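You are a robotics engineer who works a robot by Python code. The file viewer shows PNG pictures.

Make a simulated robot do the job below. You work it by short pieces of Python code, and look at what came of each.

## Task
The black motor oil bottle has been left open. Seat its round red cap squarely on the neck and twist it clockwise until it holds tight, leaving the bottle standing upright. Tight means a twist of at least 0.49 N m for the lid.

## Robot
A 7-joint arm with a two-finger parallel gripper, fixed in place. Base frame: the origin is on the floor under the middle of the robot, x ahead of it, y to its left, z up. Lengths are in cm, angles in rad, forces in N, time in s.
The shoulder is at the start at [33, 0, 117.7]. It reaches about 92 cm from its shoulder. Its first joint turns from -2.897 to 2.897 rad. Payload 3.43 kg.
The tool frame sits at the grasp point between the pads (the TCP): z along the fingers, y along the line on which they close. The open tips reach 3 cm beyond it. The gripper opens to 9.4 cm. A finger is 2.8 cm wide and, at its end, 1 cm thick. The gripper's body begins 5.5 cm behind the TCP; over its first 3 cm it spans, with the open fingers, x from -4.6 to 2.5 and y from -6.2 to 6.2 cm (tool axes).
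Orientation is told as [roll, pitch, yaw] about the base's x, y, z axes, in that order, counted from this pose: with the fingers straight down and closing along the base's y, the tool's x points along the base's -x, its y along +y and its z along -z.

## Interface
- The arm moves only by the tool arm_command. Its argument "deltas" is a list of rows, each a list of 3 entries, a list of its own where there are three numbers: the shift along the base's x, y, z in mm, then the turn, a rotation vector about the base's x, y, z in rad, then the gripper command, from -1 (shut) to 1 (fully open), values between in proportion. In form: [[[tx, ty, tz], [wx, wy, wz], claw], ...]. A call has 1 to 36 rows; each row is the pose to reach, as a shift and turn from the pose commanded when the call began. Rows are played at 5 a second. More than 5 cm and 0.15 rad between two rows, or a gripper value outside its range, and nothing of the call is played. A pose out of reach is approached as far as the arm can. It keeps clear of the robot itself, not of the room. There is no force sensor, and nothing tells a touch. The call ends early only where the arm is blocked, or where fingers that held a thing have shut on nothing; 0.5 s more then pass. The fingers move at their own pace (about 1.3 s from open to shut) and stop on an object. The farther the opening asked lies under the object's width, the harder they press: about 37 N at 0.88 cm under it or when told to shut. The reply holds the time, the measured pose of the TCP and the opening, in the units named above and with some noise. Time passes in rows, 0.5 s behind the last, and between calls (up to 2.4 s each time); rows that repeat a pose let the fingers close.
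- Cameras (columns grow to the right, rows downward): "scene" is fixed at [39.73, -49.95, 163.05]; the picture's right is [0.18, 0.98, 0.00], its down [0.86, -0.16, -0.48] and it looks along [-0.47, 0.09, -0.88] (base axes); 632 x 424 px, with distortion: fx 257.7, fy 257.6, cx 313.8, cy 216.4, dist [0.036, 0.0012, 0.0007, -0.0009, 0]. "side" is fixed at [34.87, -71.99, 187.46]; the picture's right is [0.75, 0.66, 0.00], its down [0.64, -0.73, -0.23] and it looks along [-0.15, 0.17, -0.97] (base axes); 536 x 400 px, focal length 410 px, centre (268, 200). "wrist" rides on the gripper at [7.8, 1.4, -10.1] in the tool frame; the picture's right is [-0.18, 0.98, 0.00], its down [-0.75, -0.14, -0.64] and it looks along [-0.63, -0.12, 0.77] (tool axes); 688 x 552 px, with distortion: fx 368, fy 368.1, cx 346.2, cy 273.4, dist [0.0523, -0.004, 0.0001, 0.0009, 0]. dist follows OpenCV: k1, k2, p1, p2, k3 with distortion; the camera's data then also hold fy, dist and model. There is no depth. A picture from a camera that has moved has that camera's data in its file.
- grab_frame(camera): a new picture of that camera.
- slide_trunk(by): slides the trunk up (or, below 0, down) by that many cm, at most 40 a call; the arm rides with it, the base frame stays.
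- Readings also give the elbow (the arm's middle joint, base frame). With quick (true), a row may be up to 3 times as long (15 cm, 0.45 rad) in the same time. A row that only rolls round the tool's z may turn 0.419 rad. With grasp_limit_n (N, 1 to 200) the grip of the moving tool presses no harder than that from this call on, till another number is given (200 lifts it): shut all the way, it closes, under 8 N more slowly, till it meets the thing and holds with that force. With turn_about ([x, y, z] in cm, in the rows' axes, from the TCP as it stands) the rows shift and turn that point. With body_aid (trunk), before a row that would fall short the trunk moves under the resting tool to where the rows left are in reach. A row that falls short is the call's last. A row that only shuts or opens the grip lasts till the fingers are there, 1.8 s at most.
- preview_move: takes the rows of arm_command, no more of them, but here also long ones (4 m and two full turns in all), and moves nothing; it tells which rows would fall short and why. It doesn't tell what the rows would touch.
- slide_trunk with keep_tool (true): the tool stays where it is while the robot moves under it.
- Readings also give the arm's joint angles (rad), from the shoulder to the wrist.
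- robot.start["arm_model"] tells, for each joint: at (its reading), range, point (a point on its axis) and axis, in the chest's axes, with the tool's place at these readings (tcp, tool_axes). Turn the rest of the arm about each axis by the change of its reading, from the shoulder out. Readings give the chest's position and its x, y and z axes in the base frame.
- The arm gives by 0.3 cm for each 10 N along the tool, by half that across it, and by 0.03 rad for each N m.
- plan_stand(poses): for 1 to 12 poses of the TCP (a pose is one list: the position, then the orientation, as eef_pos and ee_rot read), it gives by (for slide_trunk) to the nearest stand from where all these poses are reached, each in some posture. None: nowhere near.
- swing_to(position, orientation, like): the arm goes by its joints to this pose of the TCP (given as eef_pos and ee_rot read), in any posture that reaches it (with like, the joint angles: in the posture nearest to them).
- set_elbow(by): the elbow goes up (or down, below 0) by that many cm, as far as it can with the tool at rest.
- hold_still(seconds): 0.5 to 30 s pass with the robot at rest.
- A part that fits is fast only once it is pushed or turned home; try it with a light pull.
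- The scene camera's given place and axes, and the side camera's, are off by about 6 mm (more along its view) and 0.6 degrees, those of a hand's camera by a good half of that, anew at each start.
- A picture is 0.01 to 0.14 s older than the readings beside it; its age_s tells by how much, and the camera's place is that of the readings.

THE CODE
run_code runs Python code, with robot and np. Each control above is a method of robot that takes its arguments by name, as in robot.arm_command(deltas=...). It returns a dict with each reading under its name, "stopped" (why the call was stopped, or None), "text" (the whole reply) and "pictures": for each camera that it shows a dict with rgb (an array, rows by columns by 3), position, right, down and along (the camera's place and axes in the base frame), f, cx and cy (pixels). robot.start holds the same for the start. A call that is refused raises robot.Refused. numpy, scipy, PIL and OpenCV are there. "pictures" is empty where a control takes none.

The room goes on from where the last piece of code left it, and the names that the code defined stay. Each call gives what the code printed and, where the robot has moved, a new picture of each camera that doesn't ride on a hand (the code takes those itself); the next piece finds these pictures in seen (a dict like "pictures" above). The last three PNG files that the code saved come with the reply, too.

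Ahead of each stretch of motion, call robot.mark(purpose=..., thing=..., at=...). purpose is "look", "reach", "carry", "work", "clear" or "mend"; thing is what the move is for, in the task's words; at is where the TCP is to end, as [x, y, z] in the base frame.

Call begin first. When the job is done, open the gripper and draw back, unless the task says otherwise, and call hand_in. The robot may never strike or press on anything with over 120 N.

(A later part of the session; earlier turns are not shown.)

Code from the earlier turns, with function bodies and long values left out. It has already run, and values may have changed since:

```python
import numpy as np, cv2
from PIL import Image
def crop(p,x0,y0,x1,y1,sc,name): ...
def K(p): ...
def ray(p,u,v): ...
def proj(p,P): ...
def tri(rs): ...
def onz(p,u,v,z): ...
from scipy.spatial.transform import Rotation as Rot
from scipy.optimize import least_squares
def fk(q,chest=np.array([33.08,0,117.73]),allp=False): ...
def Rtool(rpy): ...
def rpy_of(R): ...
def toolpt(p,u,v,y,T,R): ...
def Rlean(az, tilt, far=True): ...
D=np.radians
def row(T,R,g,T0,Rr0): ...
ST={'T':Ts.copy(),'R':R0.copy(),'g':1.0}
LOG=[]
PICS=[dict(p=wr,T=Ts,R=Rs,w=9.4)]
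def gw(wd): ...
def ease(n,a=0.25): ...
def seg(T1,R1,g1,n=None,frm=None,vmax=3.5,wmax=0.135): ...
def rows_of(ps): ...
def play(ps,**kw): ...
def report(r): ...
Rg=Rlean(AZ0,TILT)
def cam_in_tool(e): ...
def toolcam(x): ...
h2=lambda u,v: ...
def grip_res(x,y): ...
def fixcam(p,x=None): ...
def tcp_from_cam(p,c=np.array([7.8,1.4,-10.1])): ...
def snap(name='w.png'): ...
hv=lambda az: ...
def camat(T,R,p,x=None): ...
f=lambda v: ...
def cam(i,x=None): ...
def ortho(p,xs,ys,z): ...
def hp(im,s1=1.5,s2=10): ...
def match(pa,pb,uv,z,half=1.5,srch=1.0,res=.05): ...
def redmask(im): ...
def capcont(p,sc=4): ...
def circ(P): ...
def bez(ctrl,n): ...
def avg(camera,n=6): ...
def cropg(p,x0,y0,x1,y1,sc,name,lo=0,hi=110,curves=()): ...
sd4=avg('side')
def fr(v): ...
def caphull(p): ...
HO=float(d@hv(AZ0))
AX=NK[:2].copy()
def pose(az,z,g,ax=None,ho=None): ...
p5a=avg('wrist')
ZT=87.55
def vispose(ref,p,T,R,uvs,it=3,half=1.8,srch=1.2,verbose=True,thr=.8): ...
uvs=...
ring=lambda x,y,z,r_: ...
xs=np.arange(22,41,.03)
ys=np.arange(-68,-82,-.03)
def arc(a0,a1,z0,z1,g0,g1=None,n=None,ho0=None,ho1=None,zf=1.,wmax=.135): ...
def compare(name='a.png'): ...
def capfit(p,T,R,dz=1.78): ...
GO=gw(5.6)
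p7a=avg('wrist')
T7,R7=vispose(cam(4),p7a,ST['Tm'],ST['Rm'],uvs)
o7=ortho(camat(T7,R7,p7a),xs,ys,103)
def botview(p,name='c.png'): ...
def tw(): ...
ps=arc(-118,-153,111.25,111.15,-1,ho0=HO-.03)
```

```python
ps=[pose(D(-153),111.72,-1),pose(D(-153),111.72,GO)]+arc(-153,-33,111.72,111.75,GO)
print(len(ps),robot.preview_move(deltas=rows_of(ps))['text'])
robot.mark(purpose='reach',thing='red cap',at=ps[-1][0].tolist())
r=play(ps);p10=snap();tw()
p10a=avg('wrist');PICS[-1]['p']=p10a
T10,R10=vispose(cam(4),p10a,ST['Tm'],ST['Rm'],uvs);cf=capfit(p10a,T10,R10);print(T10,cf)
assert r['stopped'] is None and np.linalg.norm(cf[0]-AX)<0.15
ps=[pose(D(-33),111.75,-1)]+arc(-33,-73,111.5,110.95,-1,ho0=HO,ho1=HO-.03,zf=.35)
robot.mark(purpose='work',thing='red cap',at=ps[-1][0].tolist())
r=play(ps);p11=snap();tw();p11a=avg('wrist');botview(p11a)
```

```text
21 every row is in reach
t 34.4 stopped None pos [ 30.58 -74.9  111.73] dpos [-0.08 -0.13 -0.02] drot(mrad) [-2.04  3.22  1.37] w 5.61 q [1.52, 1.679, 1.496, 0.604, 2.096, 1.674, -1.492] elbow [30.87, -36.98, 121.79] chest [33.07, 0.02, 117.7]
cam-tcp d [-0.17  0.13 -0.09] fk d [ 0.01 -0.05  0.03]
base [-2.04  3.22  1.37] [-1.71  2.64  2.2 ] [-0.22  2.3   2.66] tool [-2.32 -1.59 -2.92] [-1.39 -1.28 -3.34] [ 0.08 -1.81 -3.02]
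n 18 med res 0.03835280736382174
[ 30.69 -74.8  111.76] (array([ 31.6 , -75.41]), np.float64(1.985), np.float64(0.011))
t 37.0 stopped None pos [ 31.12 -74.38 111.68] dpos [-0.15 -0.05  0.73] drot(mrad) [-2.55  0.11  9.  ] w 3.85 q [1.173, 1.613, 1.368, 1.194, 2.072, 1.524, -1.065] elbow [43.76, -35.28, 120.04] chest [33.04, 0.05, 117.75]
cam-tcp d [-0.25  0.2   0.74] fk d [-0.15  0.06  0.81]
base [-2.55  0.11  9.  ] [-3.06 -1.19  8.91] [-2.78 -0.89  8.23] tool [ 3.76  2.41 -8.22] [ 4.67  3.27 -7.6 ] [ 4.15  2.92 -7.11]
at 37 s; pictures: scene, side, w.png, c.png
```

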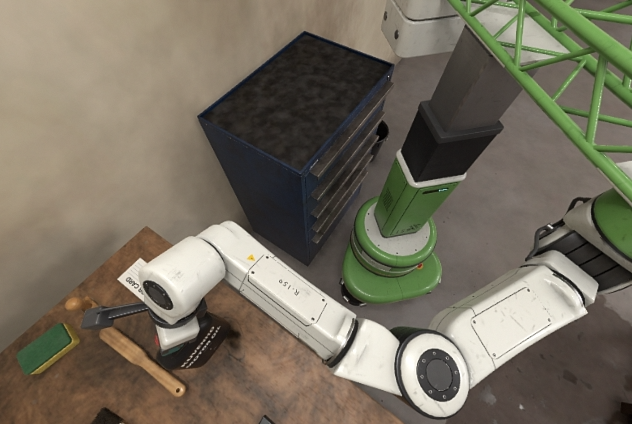

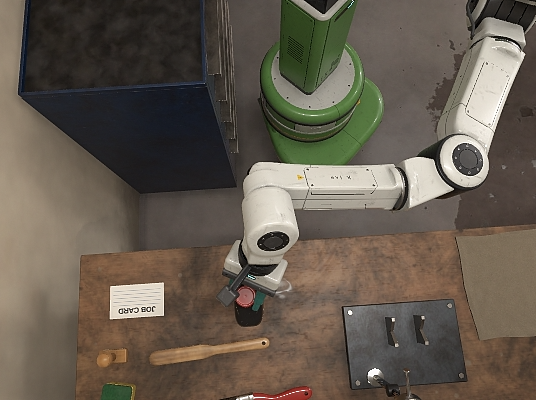

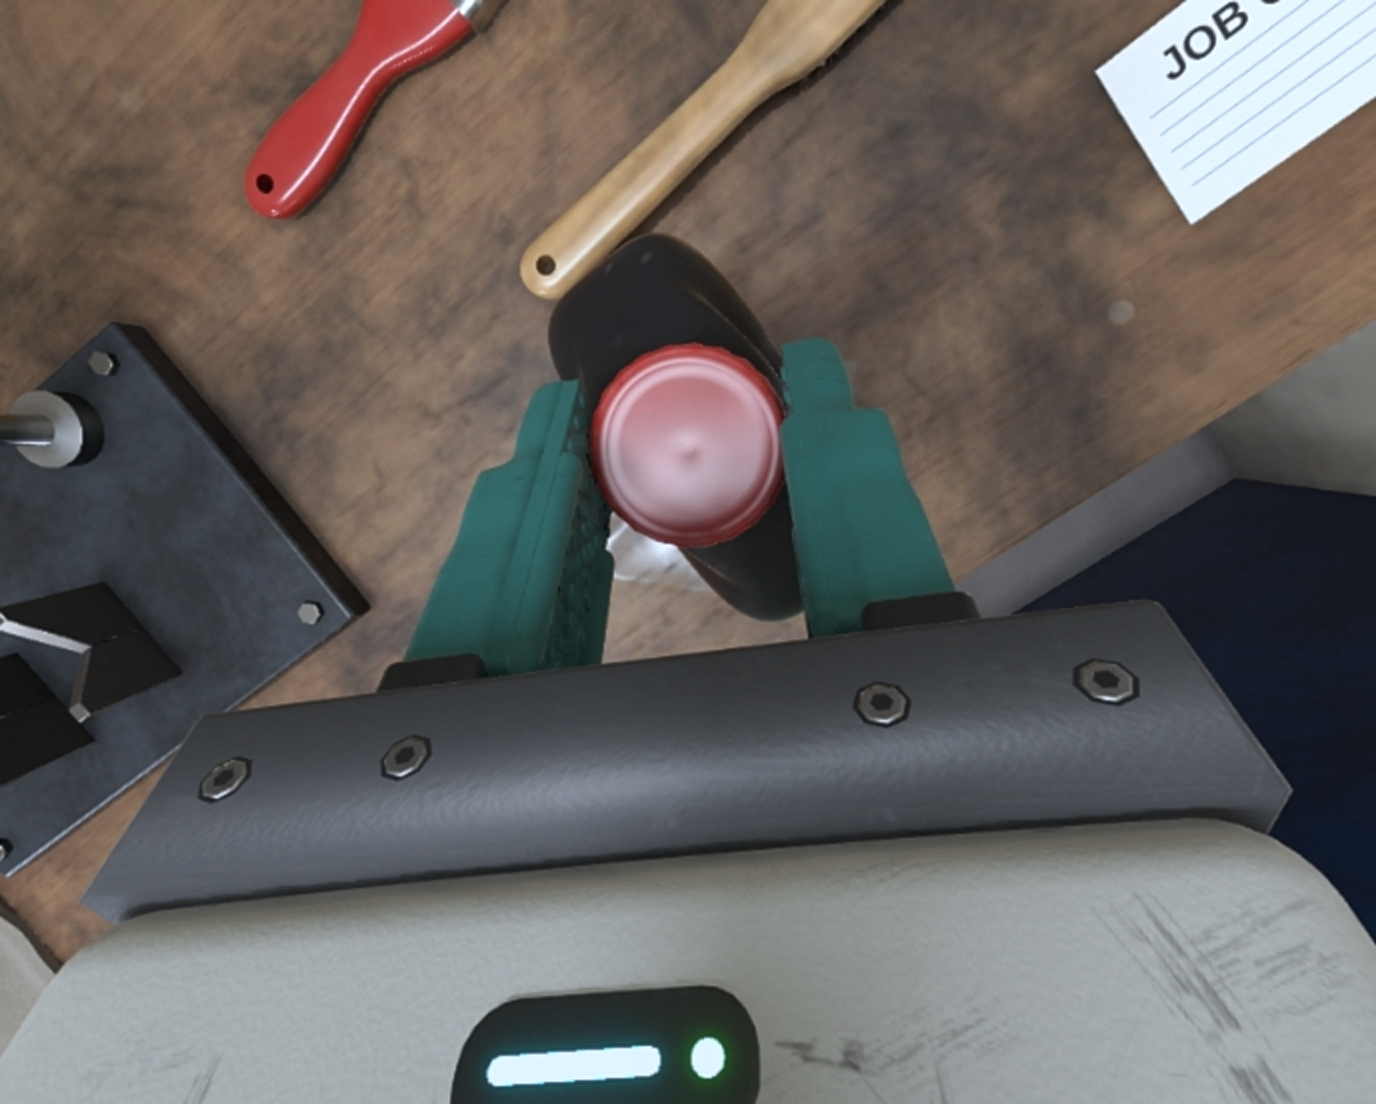

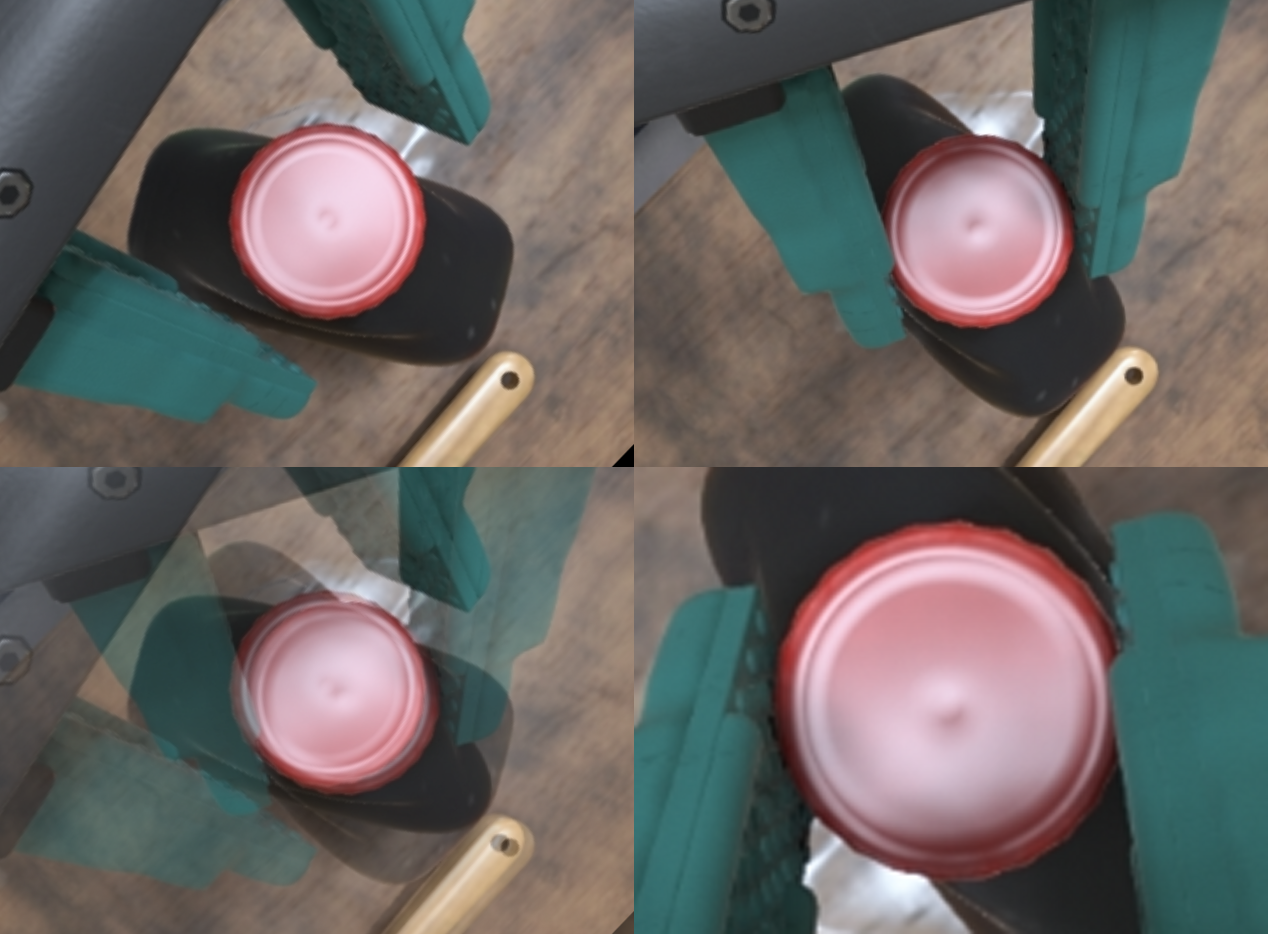

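```python
uvs11=[(40,40),(90,50),(50,110),(110,140),(170,150),(210,100),(260,60),(310,40),(200,200),(230,180),(420,90),(470,70),(510,90),(450,140),(520,150),(570,160),(630,140),(490,220),(550,200)]
c7=camat(T7,R7,p7a)
T11,R11=vispose(c7,p11a,ST['Tm'],ST['Rm'],uvs11);print(T11,T11-ST['T'],Rot.from_matrix(R11@ST['R'].T).as_rotvec()*1000,capfit(p11a,T11,R11))
pn=avg('wrist');Tn,Rn=vispose(c7,pn,ST['Tm'],ST['Rm'],uvs11);print(Tn,Tn-ST['T'],Rot.from_matrix(Rn@ST['R'].T).as_rotvec()*1000)
def polar(c,z,r0,r1,ctr,na=1440,nr=80):
    a=np.arange(na)*2*np.pi/na;rr=np.linspace(r0,r1,nr);A,Rr=np.meshgrid(a,rr)
    P=np.c_[(ctr[0]+Rr*np.cos(A)).ravel(),(ctr[1]+Rr*np.sin(A)).ravel(),np.full(A.size,z)]
    uv=proj(c,P).astype(np.float32).reshape(nr,na,2);return cv2.remap(c['rgb'],uv[...,0],uv[...,1],cv2.INTER_CUBIC)
def botang(c,guess):
    # fit a rounded box to the dark outline
    pol=polar(c,103,2.3,7,AX,na=360,nr=188).astype(float);rr=np.linspace(2.3,7,188)
    g=pol.mean(2);pts=[]
    for i in range(360):
        da=(i-guess+90)%180-90
        if abs(da)>38:continue
        col=pol[:,i];wood=(col[:,0]>col[:,2]+8)&(col[:,0]>85)&(col[:,0]<1.45*col[:,1])
        dark=(g[:,i]<75)&(col[:,1]<col[:,0]+12)
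        ks=[k for k in range(40,180) if dark[k-8:k-2].all() and wood[k+2:k+7].all()]
        if ks:k=np.mean(ks);r_=np.interp(k,np.arange(188),rr);pts.append([r_*np.cos(D(i)),r_*np.sin(D(i))])
    pts=np.array(pts)
    def ff(v):
        q=(pts-v[:2])@np.array([[np.cos(v[2]),-np.sin(v[2])],[np.sin(v[2]),np.cos(v[2])]])
        s_=((abs(q[:,0])/v[3])**v[5]+(abs(q[:,1])/v[4])**v[5])**(1/v[5])
        return np.r_[np.linalg.norm(q,axis=1)*(1-1/s_),(v[3]-5.6)*.3,(v[4]-2.75)*.3,(v[5]-4)*.05,v[:2]*.1]
    so=least_squares(ff,[0,0,D(guess),5.6,2.8,4],loss='soft_l1',f_scale=.05);return round(np.degrees(so.x[2]),2),so.x,len(pts)
c10=camat(T10,R10,p10a);c11=camat(T11,R11,p11a)
print(botang(c7,-15),botang(c10,-15),botang(c11,-49))
def capstrip(p,T,R,az):
    c=camat(T,R,p);ctr=capfit(p,T,R)[0];pol=polar(c,T[2]-1.78,1.8,2.15,ctr,na=1440,nr=90);return np.roll(pol,-int(round(az*4))+360,1)
Image.fromarray(np.vstack([capstrip(p10a,T10,R10,-33),capstrip(p11a,T11,R11,-73)])).save('a.png')
Image.fromarray(np.hstack([cropg(x,230,160,460,330,3,None,hi=200) for x in (p5a,p11a)])).save('b.png')
```

```text
n 6 med res 0.012535320316317211
[ 31.12 -74.16 111.71] [-0.15  0.17  0.76] [-5.25 -1.06 13.96] (array([ 31.48, -75.19]), np.float64(1.981), np.float64(0.021))
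n 6 med res 0.021938304611140325
[ 31.12 -74.16 111.71] [-0.15  0.17  0.76] [-5.3  -1.08 13.94]
(np.float64(-14.82), array([-0.07, -0.26, -0.26,  5.71,  3.03,  4.1 ]), 132) (np.float64(-15.47), array([-0.1 , -0.3 , -0.27,  5.71,  3.02,  4.13]), 132) (np.float64(-45.16), array([-0.14,  0.07, -0.79,  5.71,  2.74,  4.68]), 104)
at 37 s; pictures: a.png, b.png
```

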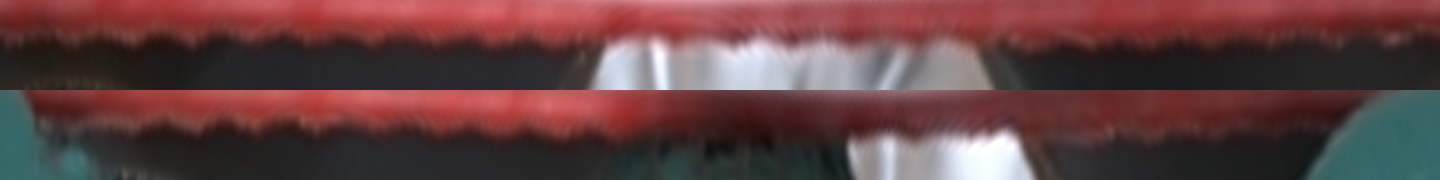

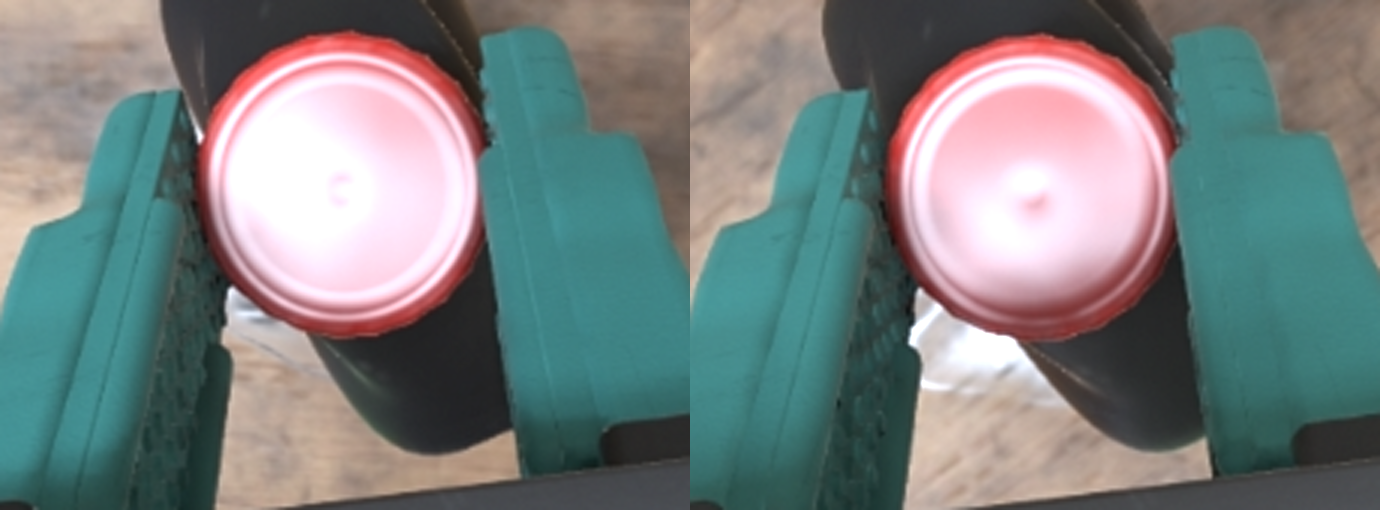

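```python
AX0=AX.copy();AX=AX+[-0.08,0.08]
ps=[pose(D(-73),111.4,-1),pose(D(-73),111.82,-1)]+arc(-73,-33,111.82,111.82,-1,n=8)
print(robot.preview_move(deltas=rows_of(ps))['text'])
robot.mark(purpose='mend',thing='motor oil bottle',at=ps[-1][0].tolist())
r=play(ps);p12=snap();tw();p12a=avg('wrist');botview(p12a)
T12,R12=vispose(cam(4),p12a,ST['Tm'],ST['Rm'],uvs);print(T12,T12-ST['T'],Rot.from_matrix(R12@ST['R'].T).as_rotvec()*1000,capfit(p12a,T12,R12))
c12=camat(T12,R12,p12a);print(botang(c12,-6));sc12,sd12=compare()
```

```text
every row is in reach
t 39.7 stopped None pos [ 30.49 -74.67 111.52] dpos [-0.09  0.02 -0.3 ] drot(mrad) [-0.94  0.14 -1.13] w 3.85 q [1.517, 1.674, 1.484, 0.616, 2.11, 1.681, -1.492] elbow [31.08, -37.08, 121.94] chest [33.06, -0.0, 117.74]
cam-tcp d [-0.22 -0.07 -0.05] fk d [-0.04 -0.09 -0.05]
base [-0.94  0.14 -1.13] [-0.06 -1.16 -2.82] [-2.17  0.72 -1.89] tool [-1.32  0.4   0.55] [-0.91  1.01  2.73] [-2.87  0.58  0.53]
n 18 med res 0.038218298295547015
[ 30.57 -74.76 111.72] [-0.01 -0.07 -0.1 ] [-1.86  1.32  0.1 ] (array([ 31.49, -75.33]), np.float64(1.979), np.float64(0.022))
(np.float64(-5.42), array([-0.09, -0.12, -0.09,  5.74,  2.89,  3.75]), 103)
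at 40 s; pictures: scene, side, w.png, c.png, a.png
```

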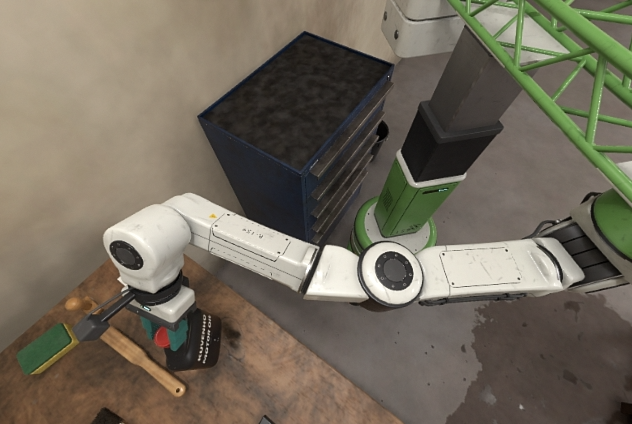

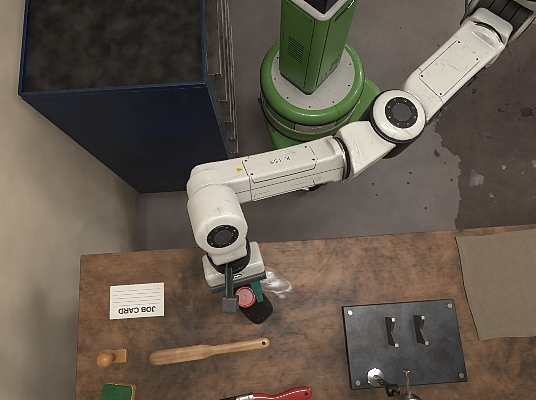

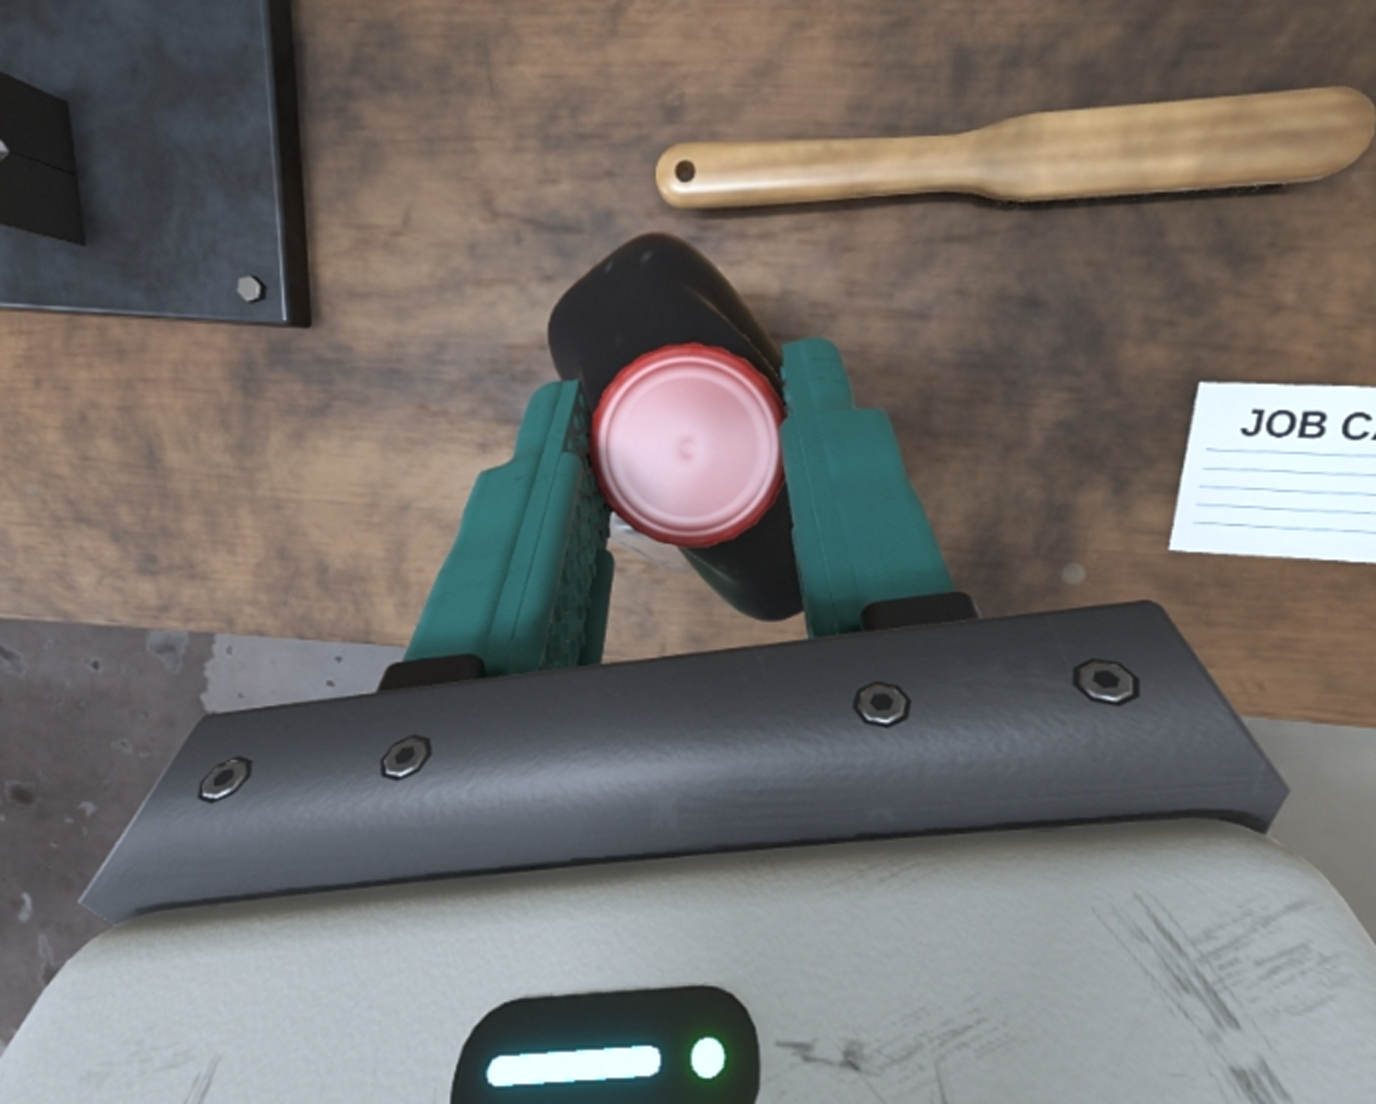

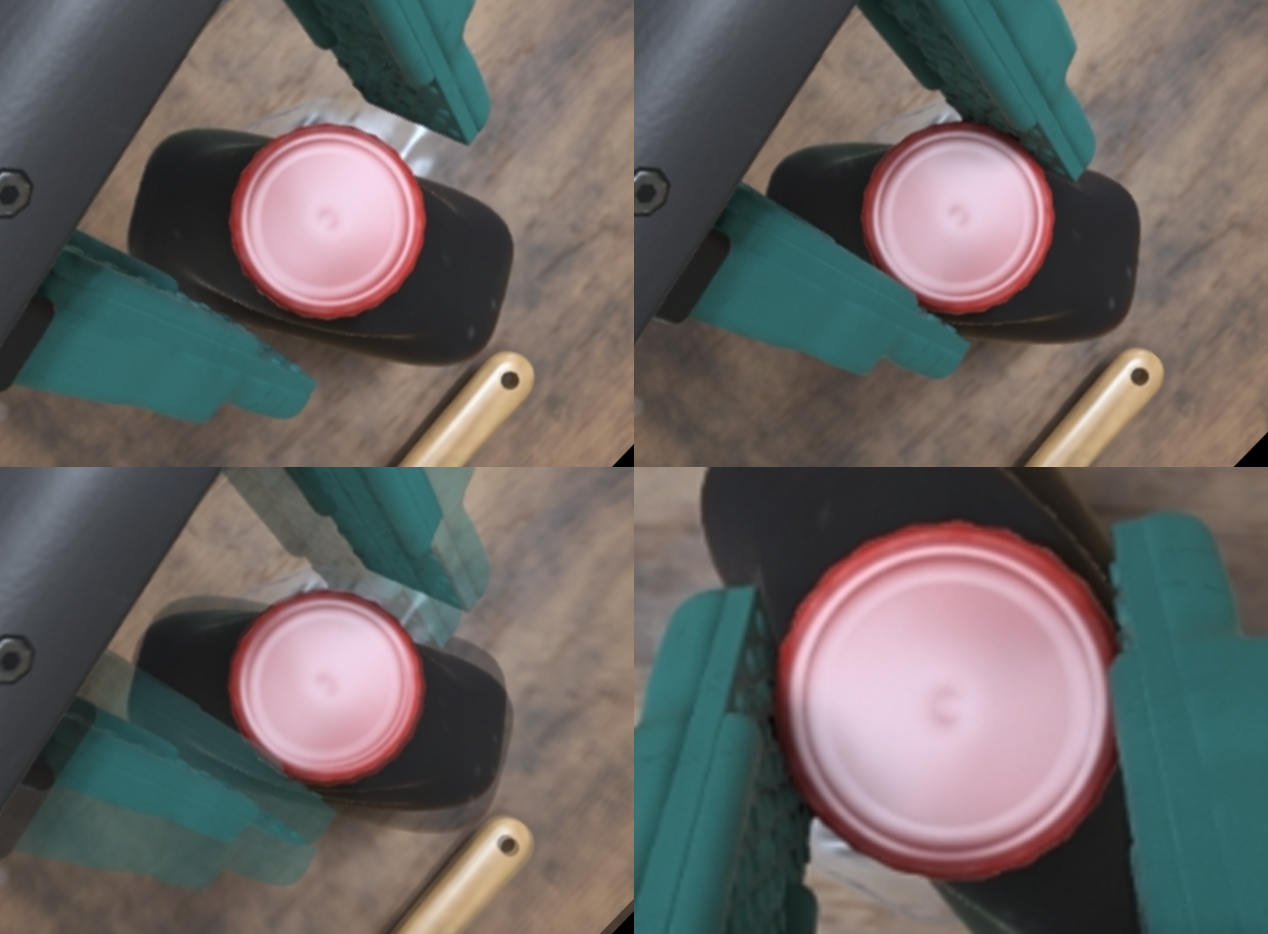

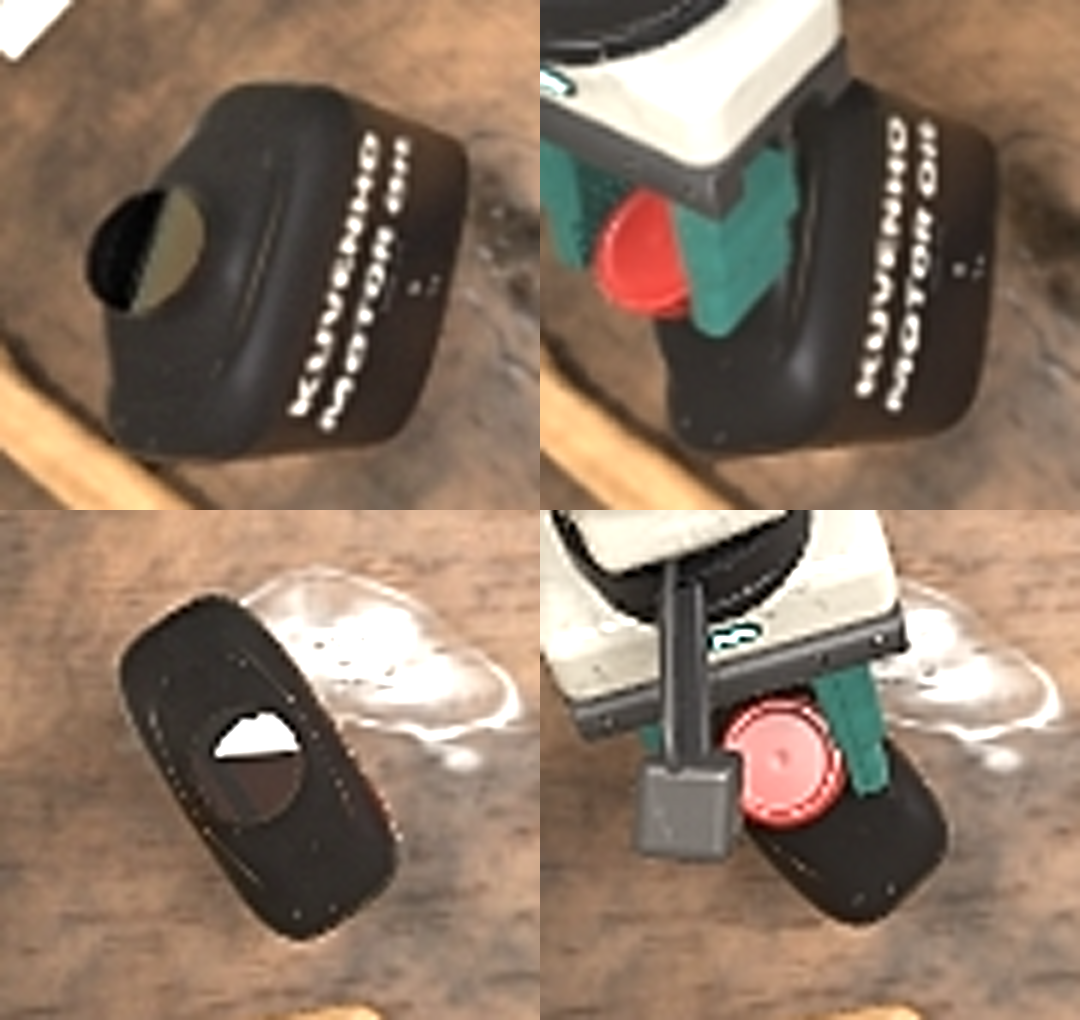

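```python
ZP=110.25;HP=HO-.2
ps=[pose(D(-33),111.82+(ZP-111.82)*u,-1,ho=HO+(HP-HO)*u) for u in (.2,.5,.8,1)]+arc(-33,-48,ZP,ZP,-1,n=5,ho0=HP)
print(robot.preview_move(deltas=rows_of(ps))['text'])
robot.mark(purpose='work',thing='red cap',at=ps[-1][0].tolist())
r=play(ps);p13=snap();tw();p13a=avg('wrist');botview(p13a)
def autouv(c,ref):
    # bench points that both pictures show clear of the hand
    out=[]
    def free(uv):
        u,v=uv
        return 22<u<666 and 22<v<330-(u-100)*0.125 and not(165<u<515 and v>145+max(0,(255-u)*1.4,(u-440)*1.8)) and not(255<u<440 and v>90)
    for u in range(25,670,36):
        for v in range(25,340,36):
            if not free((u,v)):continue
            P=onz(c,u,v,ZT);q=proj(ref,P)[0]
            if not free(q):continue
            pa=c['rgb'][v-18:v+19,u-18:u+19].astype(float)
            if (pa[...,0]>pa[...,2]+2).mean()>.97 and pa.mean(2).std()<16 and pa.mean(2).min()>50:out.append((u,v))
    return out
c_=camat(np.r_[ST['T'][:2],ST['Tm'][2]],ST['Rm'],p13a);u13=autouv(c_,c12);print(len(u13))
T13,R13=vispose(c12,p13a,ST['Tm'],ST['Rm'],u13,half=1.5,srch=.8);print(T13,T13-ST['T'],Rot.from_matrix(R13@ST['R'].T).as_rotvec()*1000,capfit(p13a,T13,R13))
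c13=camat(T13,R13,p13a);print(botang(c13,-15))
Image.fromarray(np.hstack([cropg(x,250,100,440,330,3,None,hi=200) for x in (p12a,p13a)])).save('b.png')
```

```text
every row is in reach
t 41.8 stopped None pos [ 30.68 -74.57 111.59] dpos [-0.22  0.05  1.34] drot(mrad) [-8.84 -5.74 13.16] w 3.85 q [1.339, 1.646, 1.433, 0.951, 2.119, 1.651, -1.403] elbow [37.82, -36.71, 121.03] chest [32.98, 0.04, 117.82]
cam-tcp d [-0.16  0.    1.45] fk d [-0.23  0.01  1.49]
base [-8.84 -5.74 13.16] [-7.34 -3.97 10.4 ] [-7.62 -3.58  9.66] tool [  5.15  10.41 -12.22] [ 3.51  8.11 -9.99] [ 2.72  8.06 -9.59]
39
n 35 med res 0.029962924230176213
[ 30.79 -74.51 111.71] [-0.11  0.11  1.46] [-8.53 -4.28 15.15] (array([ 31.56, -75.29]), np.float64(1.975), np.float64(0.023))
(np.float64(-16.36), array([-0.12, -0.27, -0.29,  5.75,  3.11,  3.88]), 94)
at 42 s; pictures: scene, side, w.png, c.png, b.png
```

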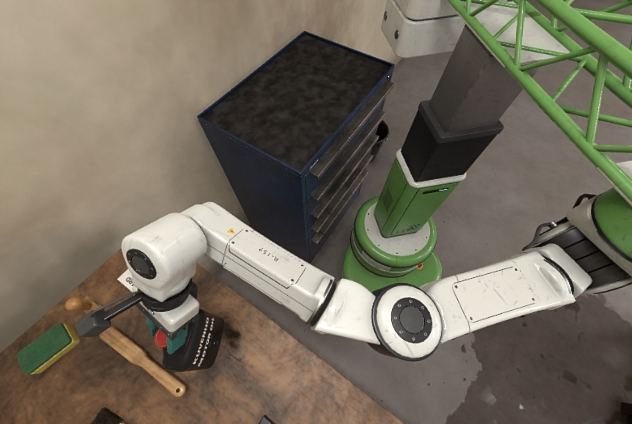

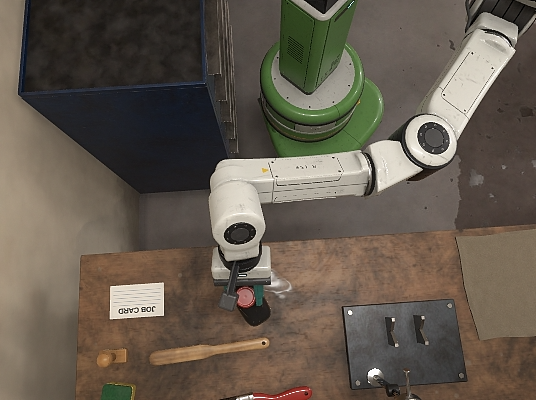

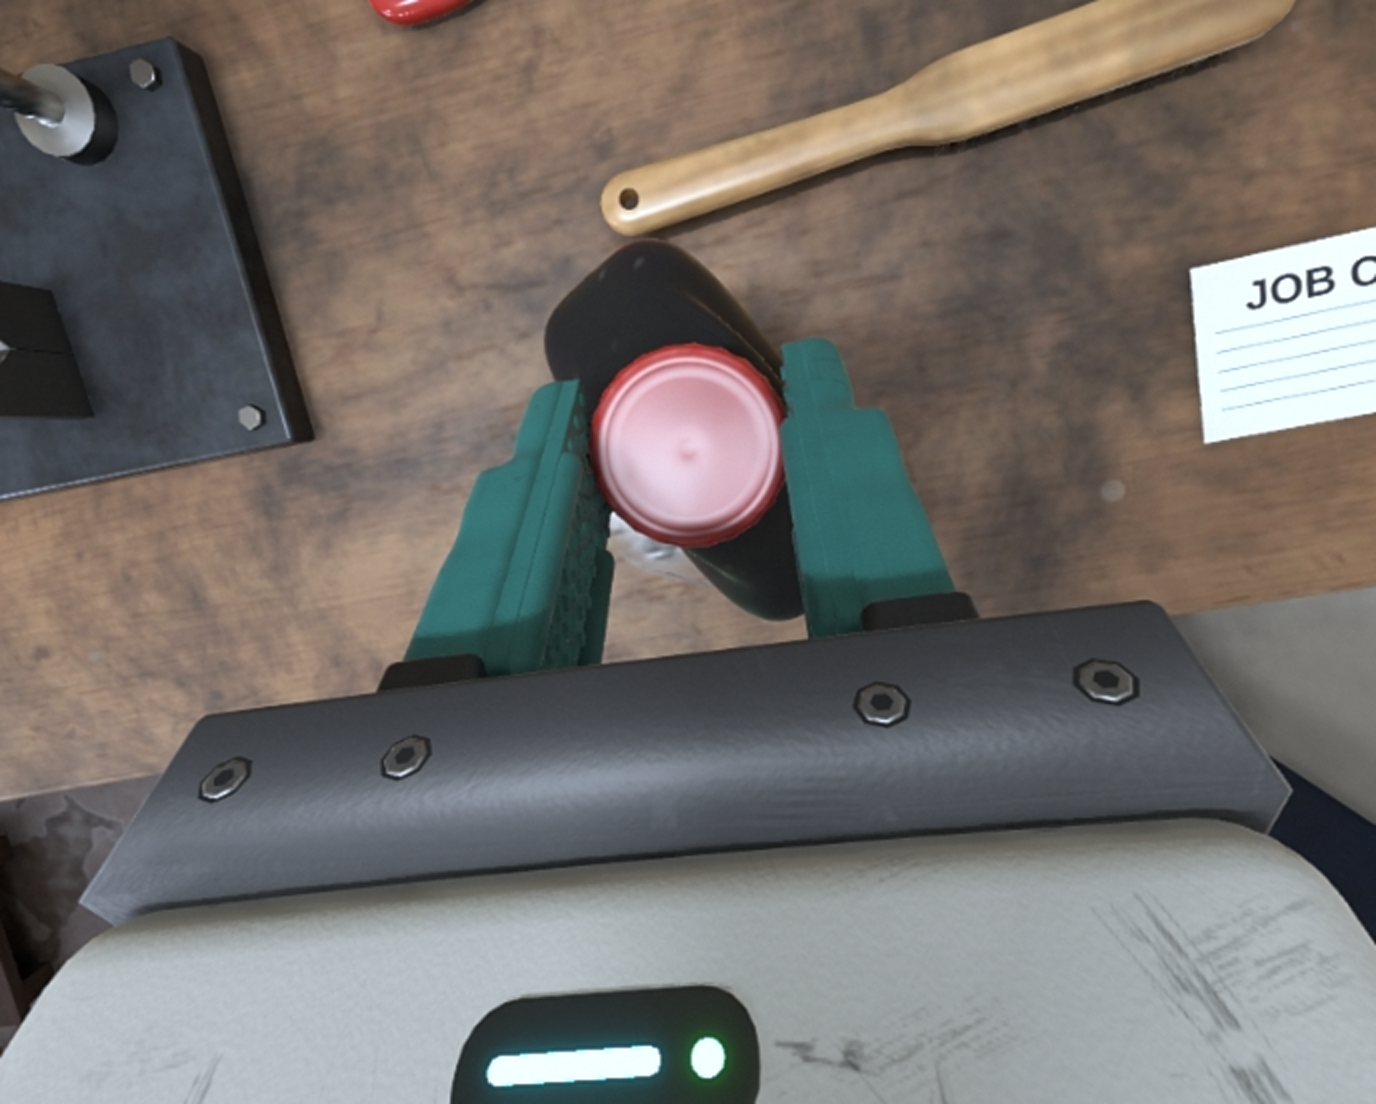

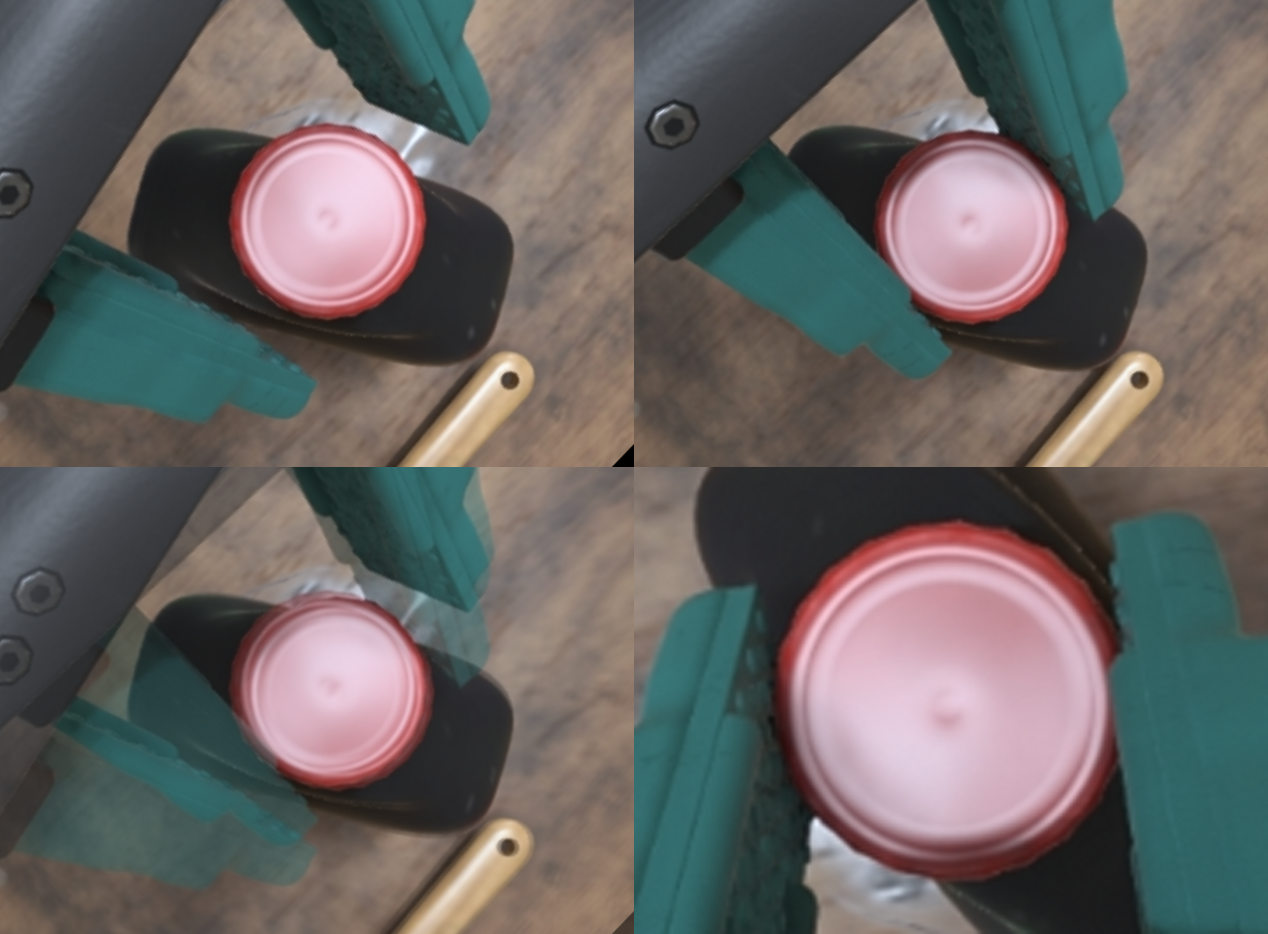

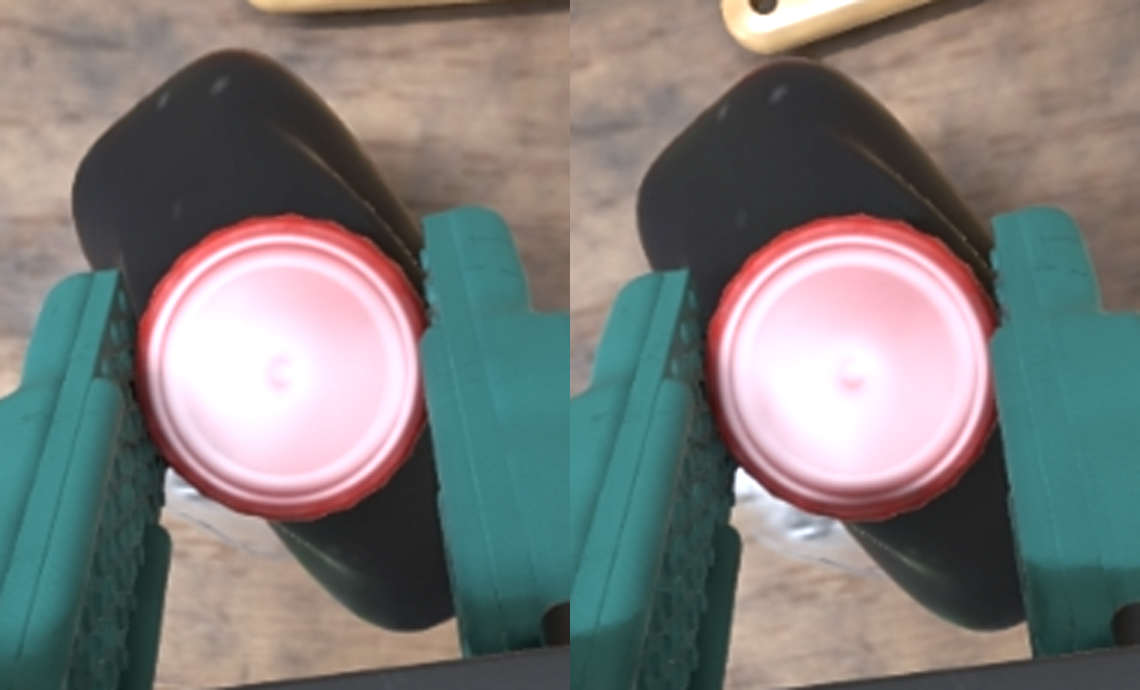

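```python
r=robot.hold_still(seconds=0.5);report(r);p14=snap();tw();p14a=avg('wrist')
T14,R14=vispose(c12,p14a,ST['Tm'],ST['Rm'],u13,half=1.5,srch=.8);print(T14,T14-ST['T'],Rot.from_matrix(R14@ST['R'].T).as_rotvec()*1000,capfit(p14a,T14,R14))
c14=camat(T14,R14,p14a);print(botang(c14,-15))
d=np.clip(128+4*(p14a['rgb'].astype(int)-p13a['rgb']),0,255).astype(np.uint8)
Image.fromarray(cv2.resize(d,None,fx=2,fy=2)).save('w.png')
for rr,Tc,Rc in LOG: print(rr['time_s'],rr['chest position'],rr['chest axes'][0],rr['chest axes'][1])
```

```text
t 42.3 stopped None pos [ 30.69 -74.57 111.59] dpos [-0.21  0.05  1.34] drot(mrad) [-8.85 -5.73 11.16] w 3.85 q [1.339, 1.646, 1.433, 0.953, 2.119, 1.651, -1.401] elbow [37.82, -36.71, 121.03] chest [32.98, 0.04, 117.82]
cam-tcp d [-0.16  0.    1.45] fk d [-0.3   0.02  1.5 ]
base [-8.85 -5.73 11.16] [-6.9  -4.92  6.7 ] [-7.48 -3.8   8.06] tool [  4.14  10.41 -10.49] [ 2.52  8.42 -6.28] [ 2.14  8.11 -8.07]
n 35 med res 0.032010955474930824
[ 30.8  -74.51 111.7 ] [-0.09  0.11  1.45] [-8.47 -4.11 11.85] (array([ 31.57, -75.3 ]), np.float64(1.977), np.float64(0.022))
(np.float64(-17.25), array([-0.06, -0.23, -0.3 ,  5.71,  2.99,  4.2 ]), 91)
5.3 [33.09, 0.0, 117.75] [1.0, 0.0, -0.0001] [0.0, 1.0, 0.0001]
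7.2 [33.09, 0.0, 117.75] [1.0, 0.0, -0.0001] [0.0, 1.0, 0.0001]
9.6 [33.09, 0.02, 117.75] [1.0, 0.0001, -0.0001] [-0.0001, 1.0, 0.0]
12.3 [33.09, 0.0, 117.75] [1.0, 0.0001, 0.0] [-0.0001, 1.0, 0.0001]
14.6 [33.07, 0.02, 117.78] [1.0, 0.0, 0.0001] [0.0, 1.0, -0.0002]
18.9 [32.94, -0.04, 117.64] [1.0, 0.0002, 0.0] [-0.0002, 1.0, -0.0001]
23.7 [33.07, 0.05, 117.72] [1.0, 0.0001, 0.0] [-0.0001, 1.0, 0.0001]
27.8 [33.02, 0.02, 117.74] [1.0, 0.0, 0.0] [0.0, 1.0, -0.0001]
29.4 [33.04, 0.03, 117.73] [1.0, 0.0002, -0.0001] [-0.0002, 1.0, -0.0001]
34.4 [33.07, 0.02, 117.7] [1.0, 0.0001, -0.0002] [-0.0001, 1.0, 0.0001]
37.0 [33.04, 0.05, 117.75] [1.0, -0.0001, 0.0001] [0.0001, 1.0, -0.0002]
39.7 [33.06, -0.0, 117.74] [1.0, -0.0001, -0.0001] [0.0001, 1.0, 0.0003]
41.8 [32.98, 0.04, 117.82] [1.0, 0.0, 0.0002] [0.0, 1.0, -0.0005]
42.3 [32.98, 0.04, 117.82] [1.0, 0.0, 0.0002] [0.0, 1.0, -0.0005]
at 42 s; pictures: scene, side, w.png
```

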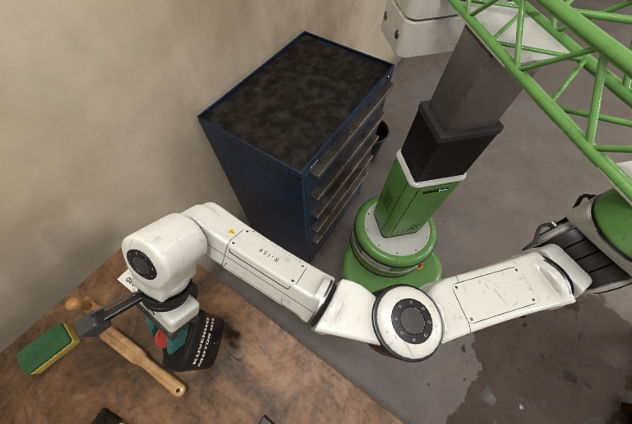

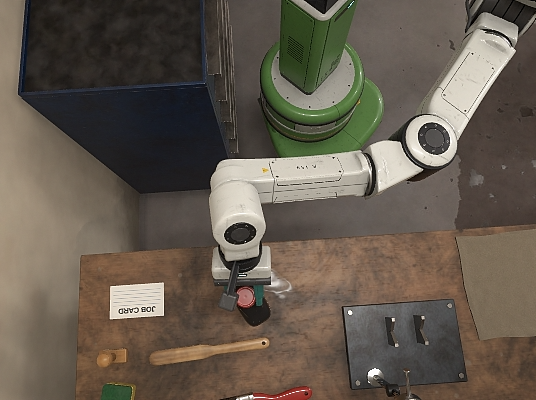

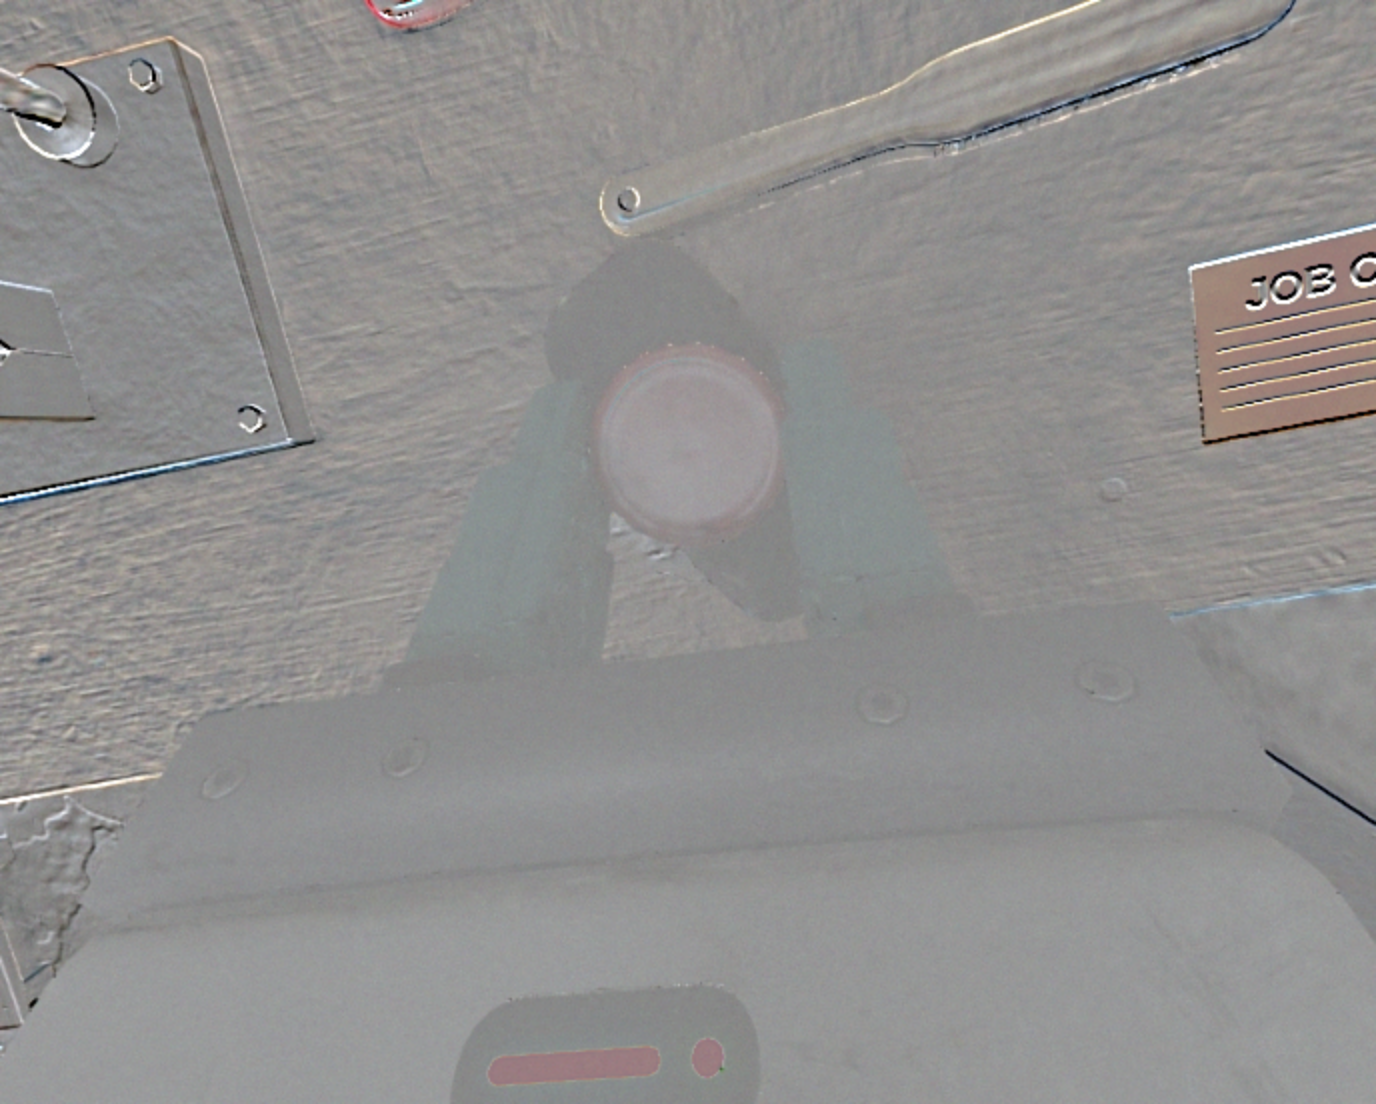

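```python
print([ (n,p['age_s']) for n,p in (('7',p7a),('10',p10a),('11',p11a),('12',p12a),('13',p13a),('13s',p13),('14',p14a))])
r=robot.hold_still(seconds=1.0);report(r);p15=snap();tw();p15a=avg('wrist');print(p15a['age_s'])
T15,R15=vispose(c12,p15a,ST['Tm'],ST['Rm'],u13,half=1.5,srch=.8);print(T15,T15-ST['T'],Rot.from_matrix(R15@ST['R'].T).as_rotvec()*1000)
c15=camat(T15,R15,p15a)
print('p10 vis',Rot.from_matrix(R10@Rg.T).as_rotvec()*1000)
u11=autouv(c11,c13);T11,R11=vispose(c13,p11a,T11,R11,u11,half=1.5,srch=.8);print('p11',T11-PICS[11]['Tc'],Rot.from_matrix(R11@PICS[11]['Rc'].T).as_rotvec()*1000);c11=camat(T11,R11,p11a)
crop(sd4,320,280,536,400,6,'a.png')
xs2=np.arange(44,80,.04);ys2=np.arange(-42,-82,-.04)
Image.fromarray(np.hstack([ortho(cam(1),xs2,ys2,89.3),ortho(c11,xs2,ys2,89.3)])).save('b.png')
```

```text
[('7', 0.044), ('10', 0.031), ('11', 0.045), ('12', 0.042), ('13', 0.039), ('13s', 0.039), ('14', 0.049)]
t 43.3 stopped None pos [ 30.69 -74.57 111.59] dpos [-0.21  0.05  1.34] drot(mrad) [-6.64 -3.7   8.16] w 3.85 q [1.337, 1.646, 1.433, 0.953, 2.119, 1.651, -1.401] elbow [37.82, -36.71, 121.03] chest [32.98, 0.04, 117.82]
cam-tcp d [-0.15  0.    1.45] fk d [-0.15  0.01  1.5 ]
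base [-6.64 -3.7   8.16] [-6.9  -4.93  8.7 ] [-7.53 -4.04  6.99] tool [ 2.61  7.41 -7.91] [ 3.52  8.42 -8.01] [ 1.73  8.3  -7.08]
0.047
n 35 med res 0.035255663040203444
[ 30.8  -74.51 111.7 ] [-0.09  0.11  1.45] [-8.57 -4.39 10.82]
p10 vis [-1.38  4.55  4.75]
n 29 med res 0.051206159430449816
p11 [-0.11  0.13  0.76] [-3.45  0.08 13.83]
at 43 s; pictures: scene, side, w.png, a.png, b.png
```

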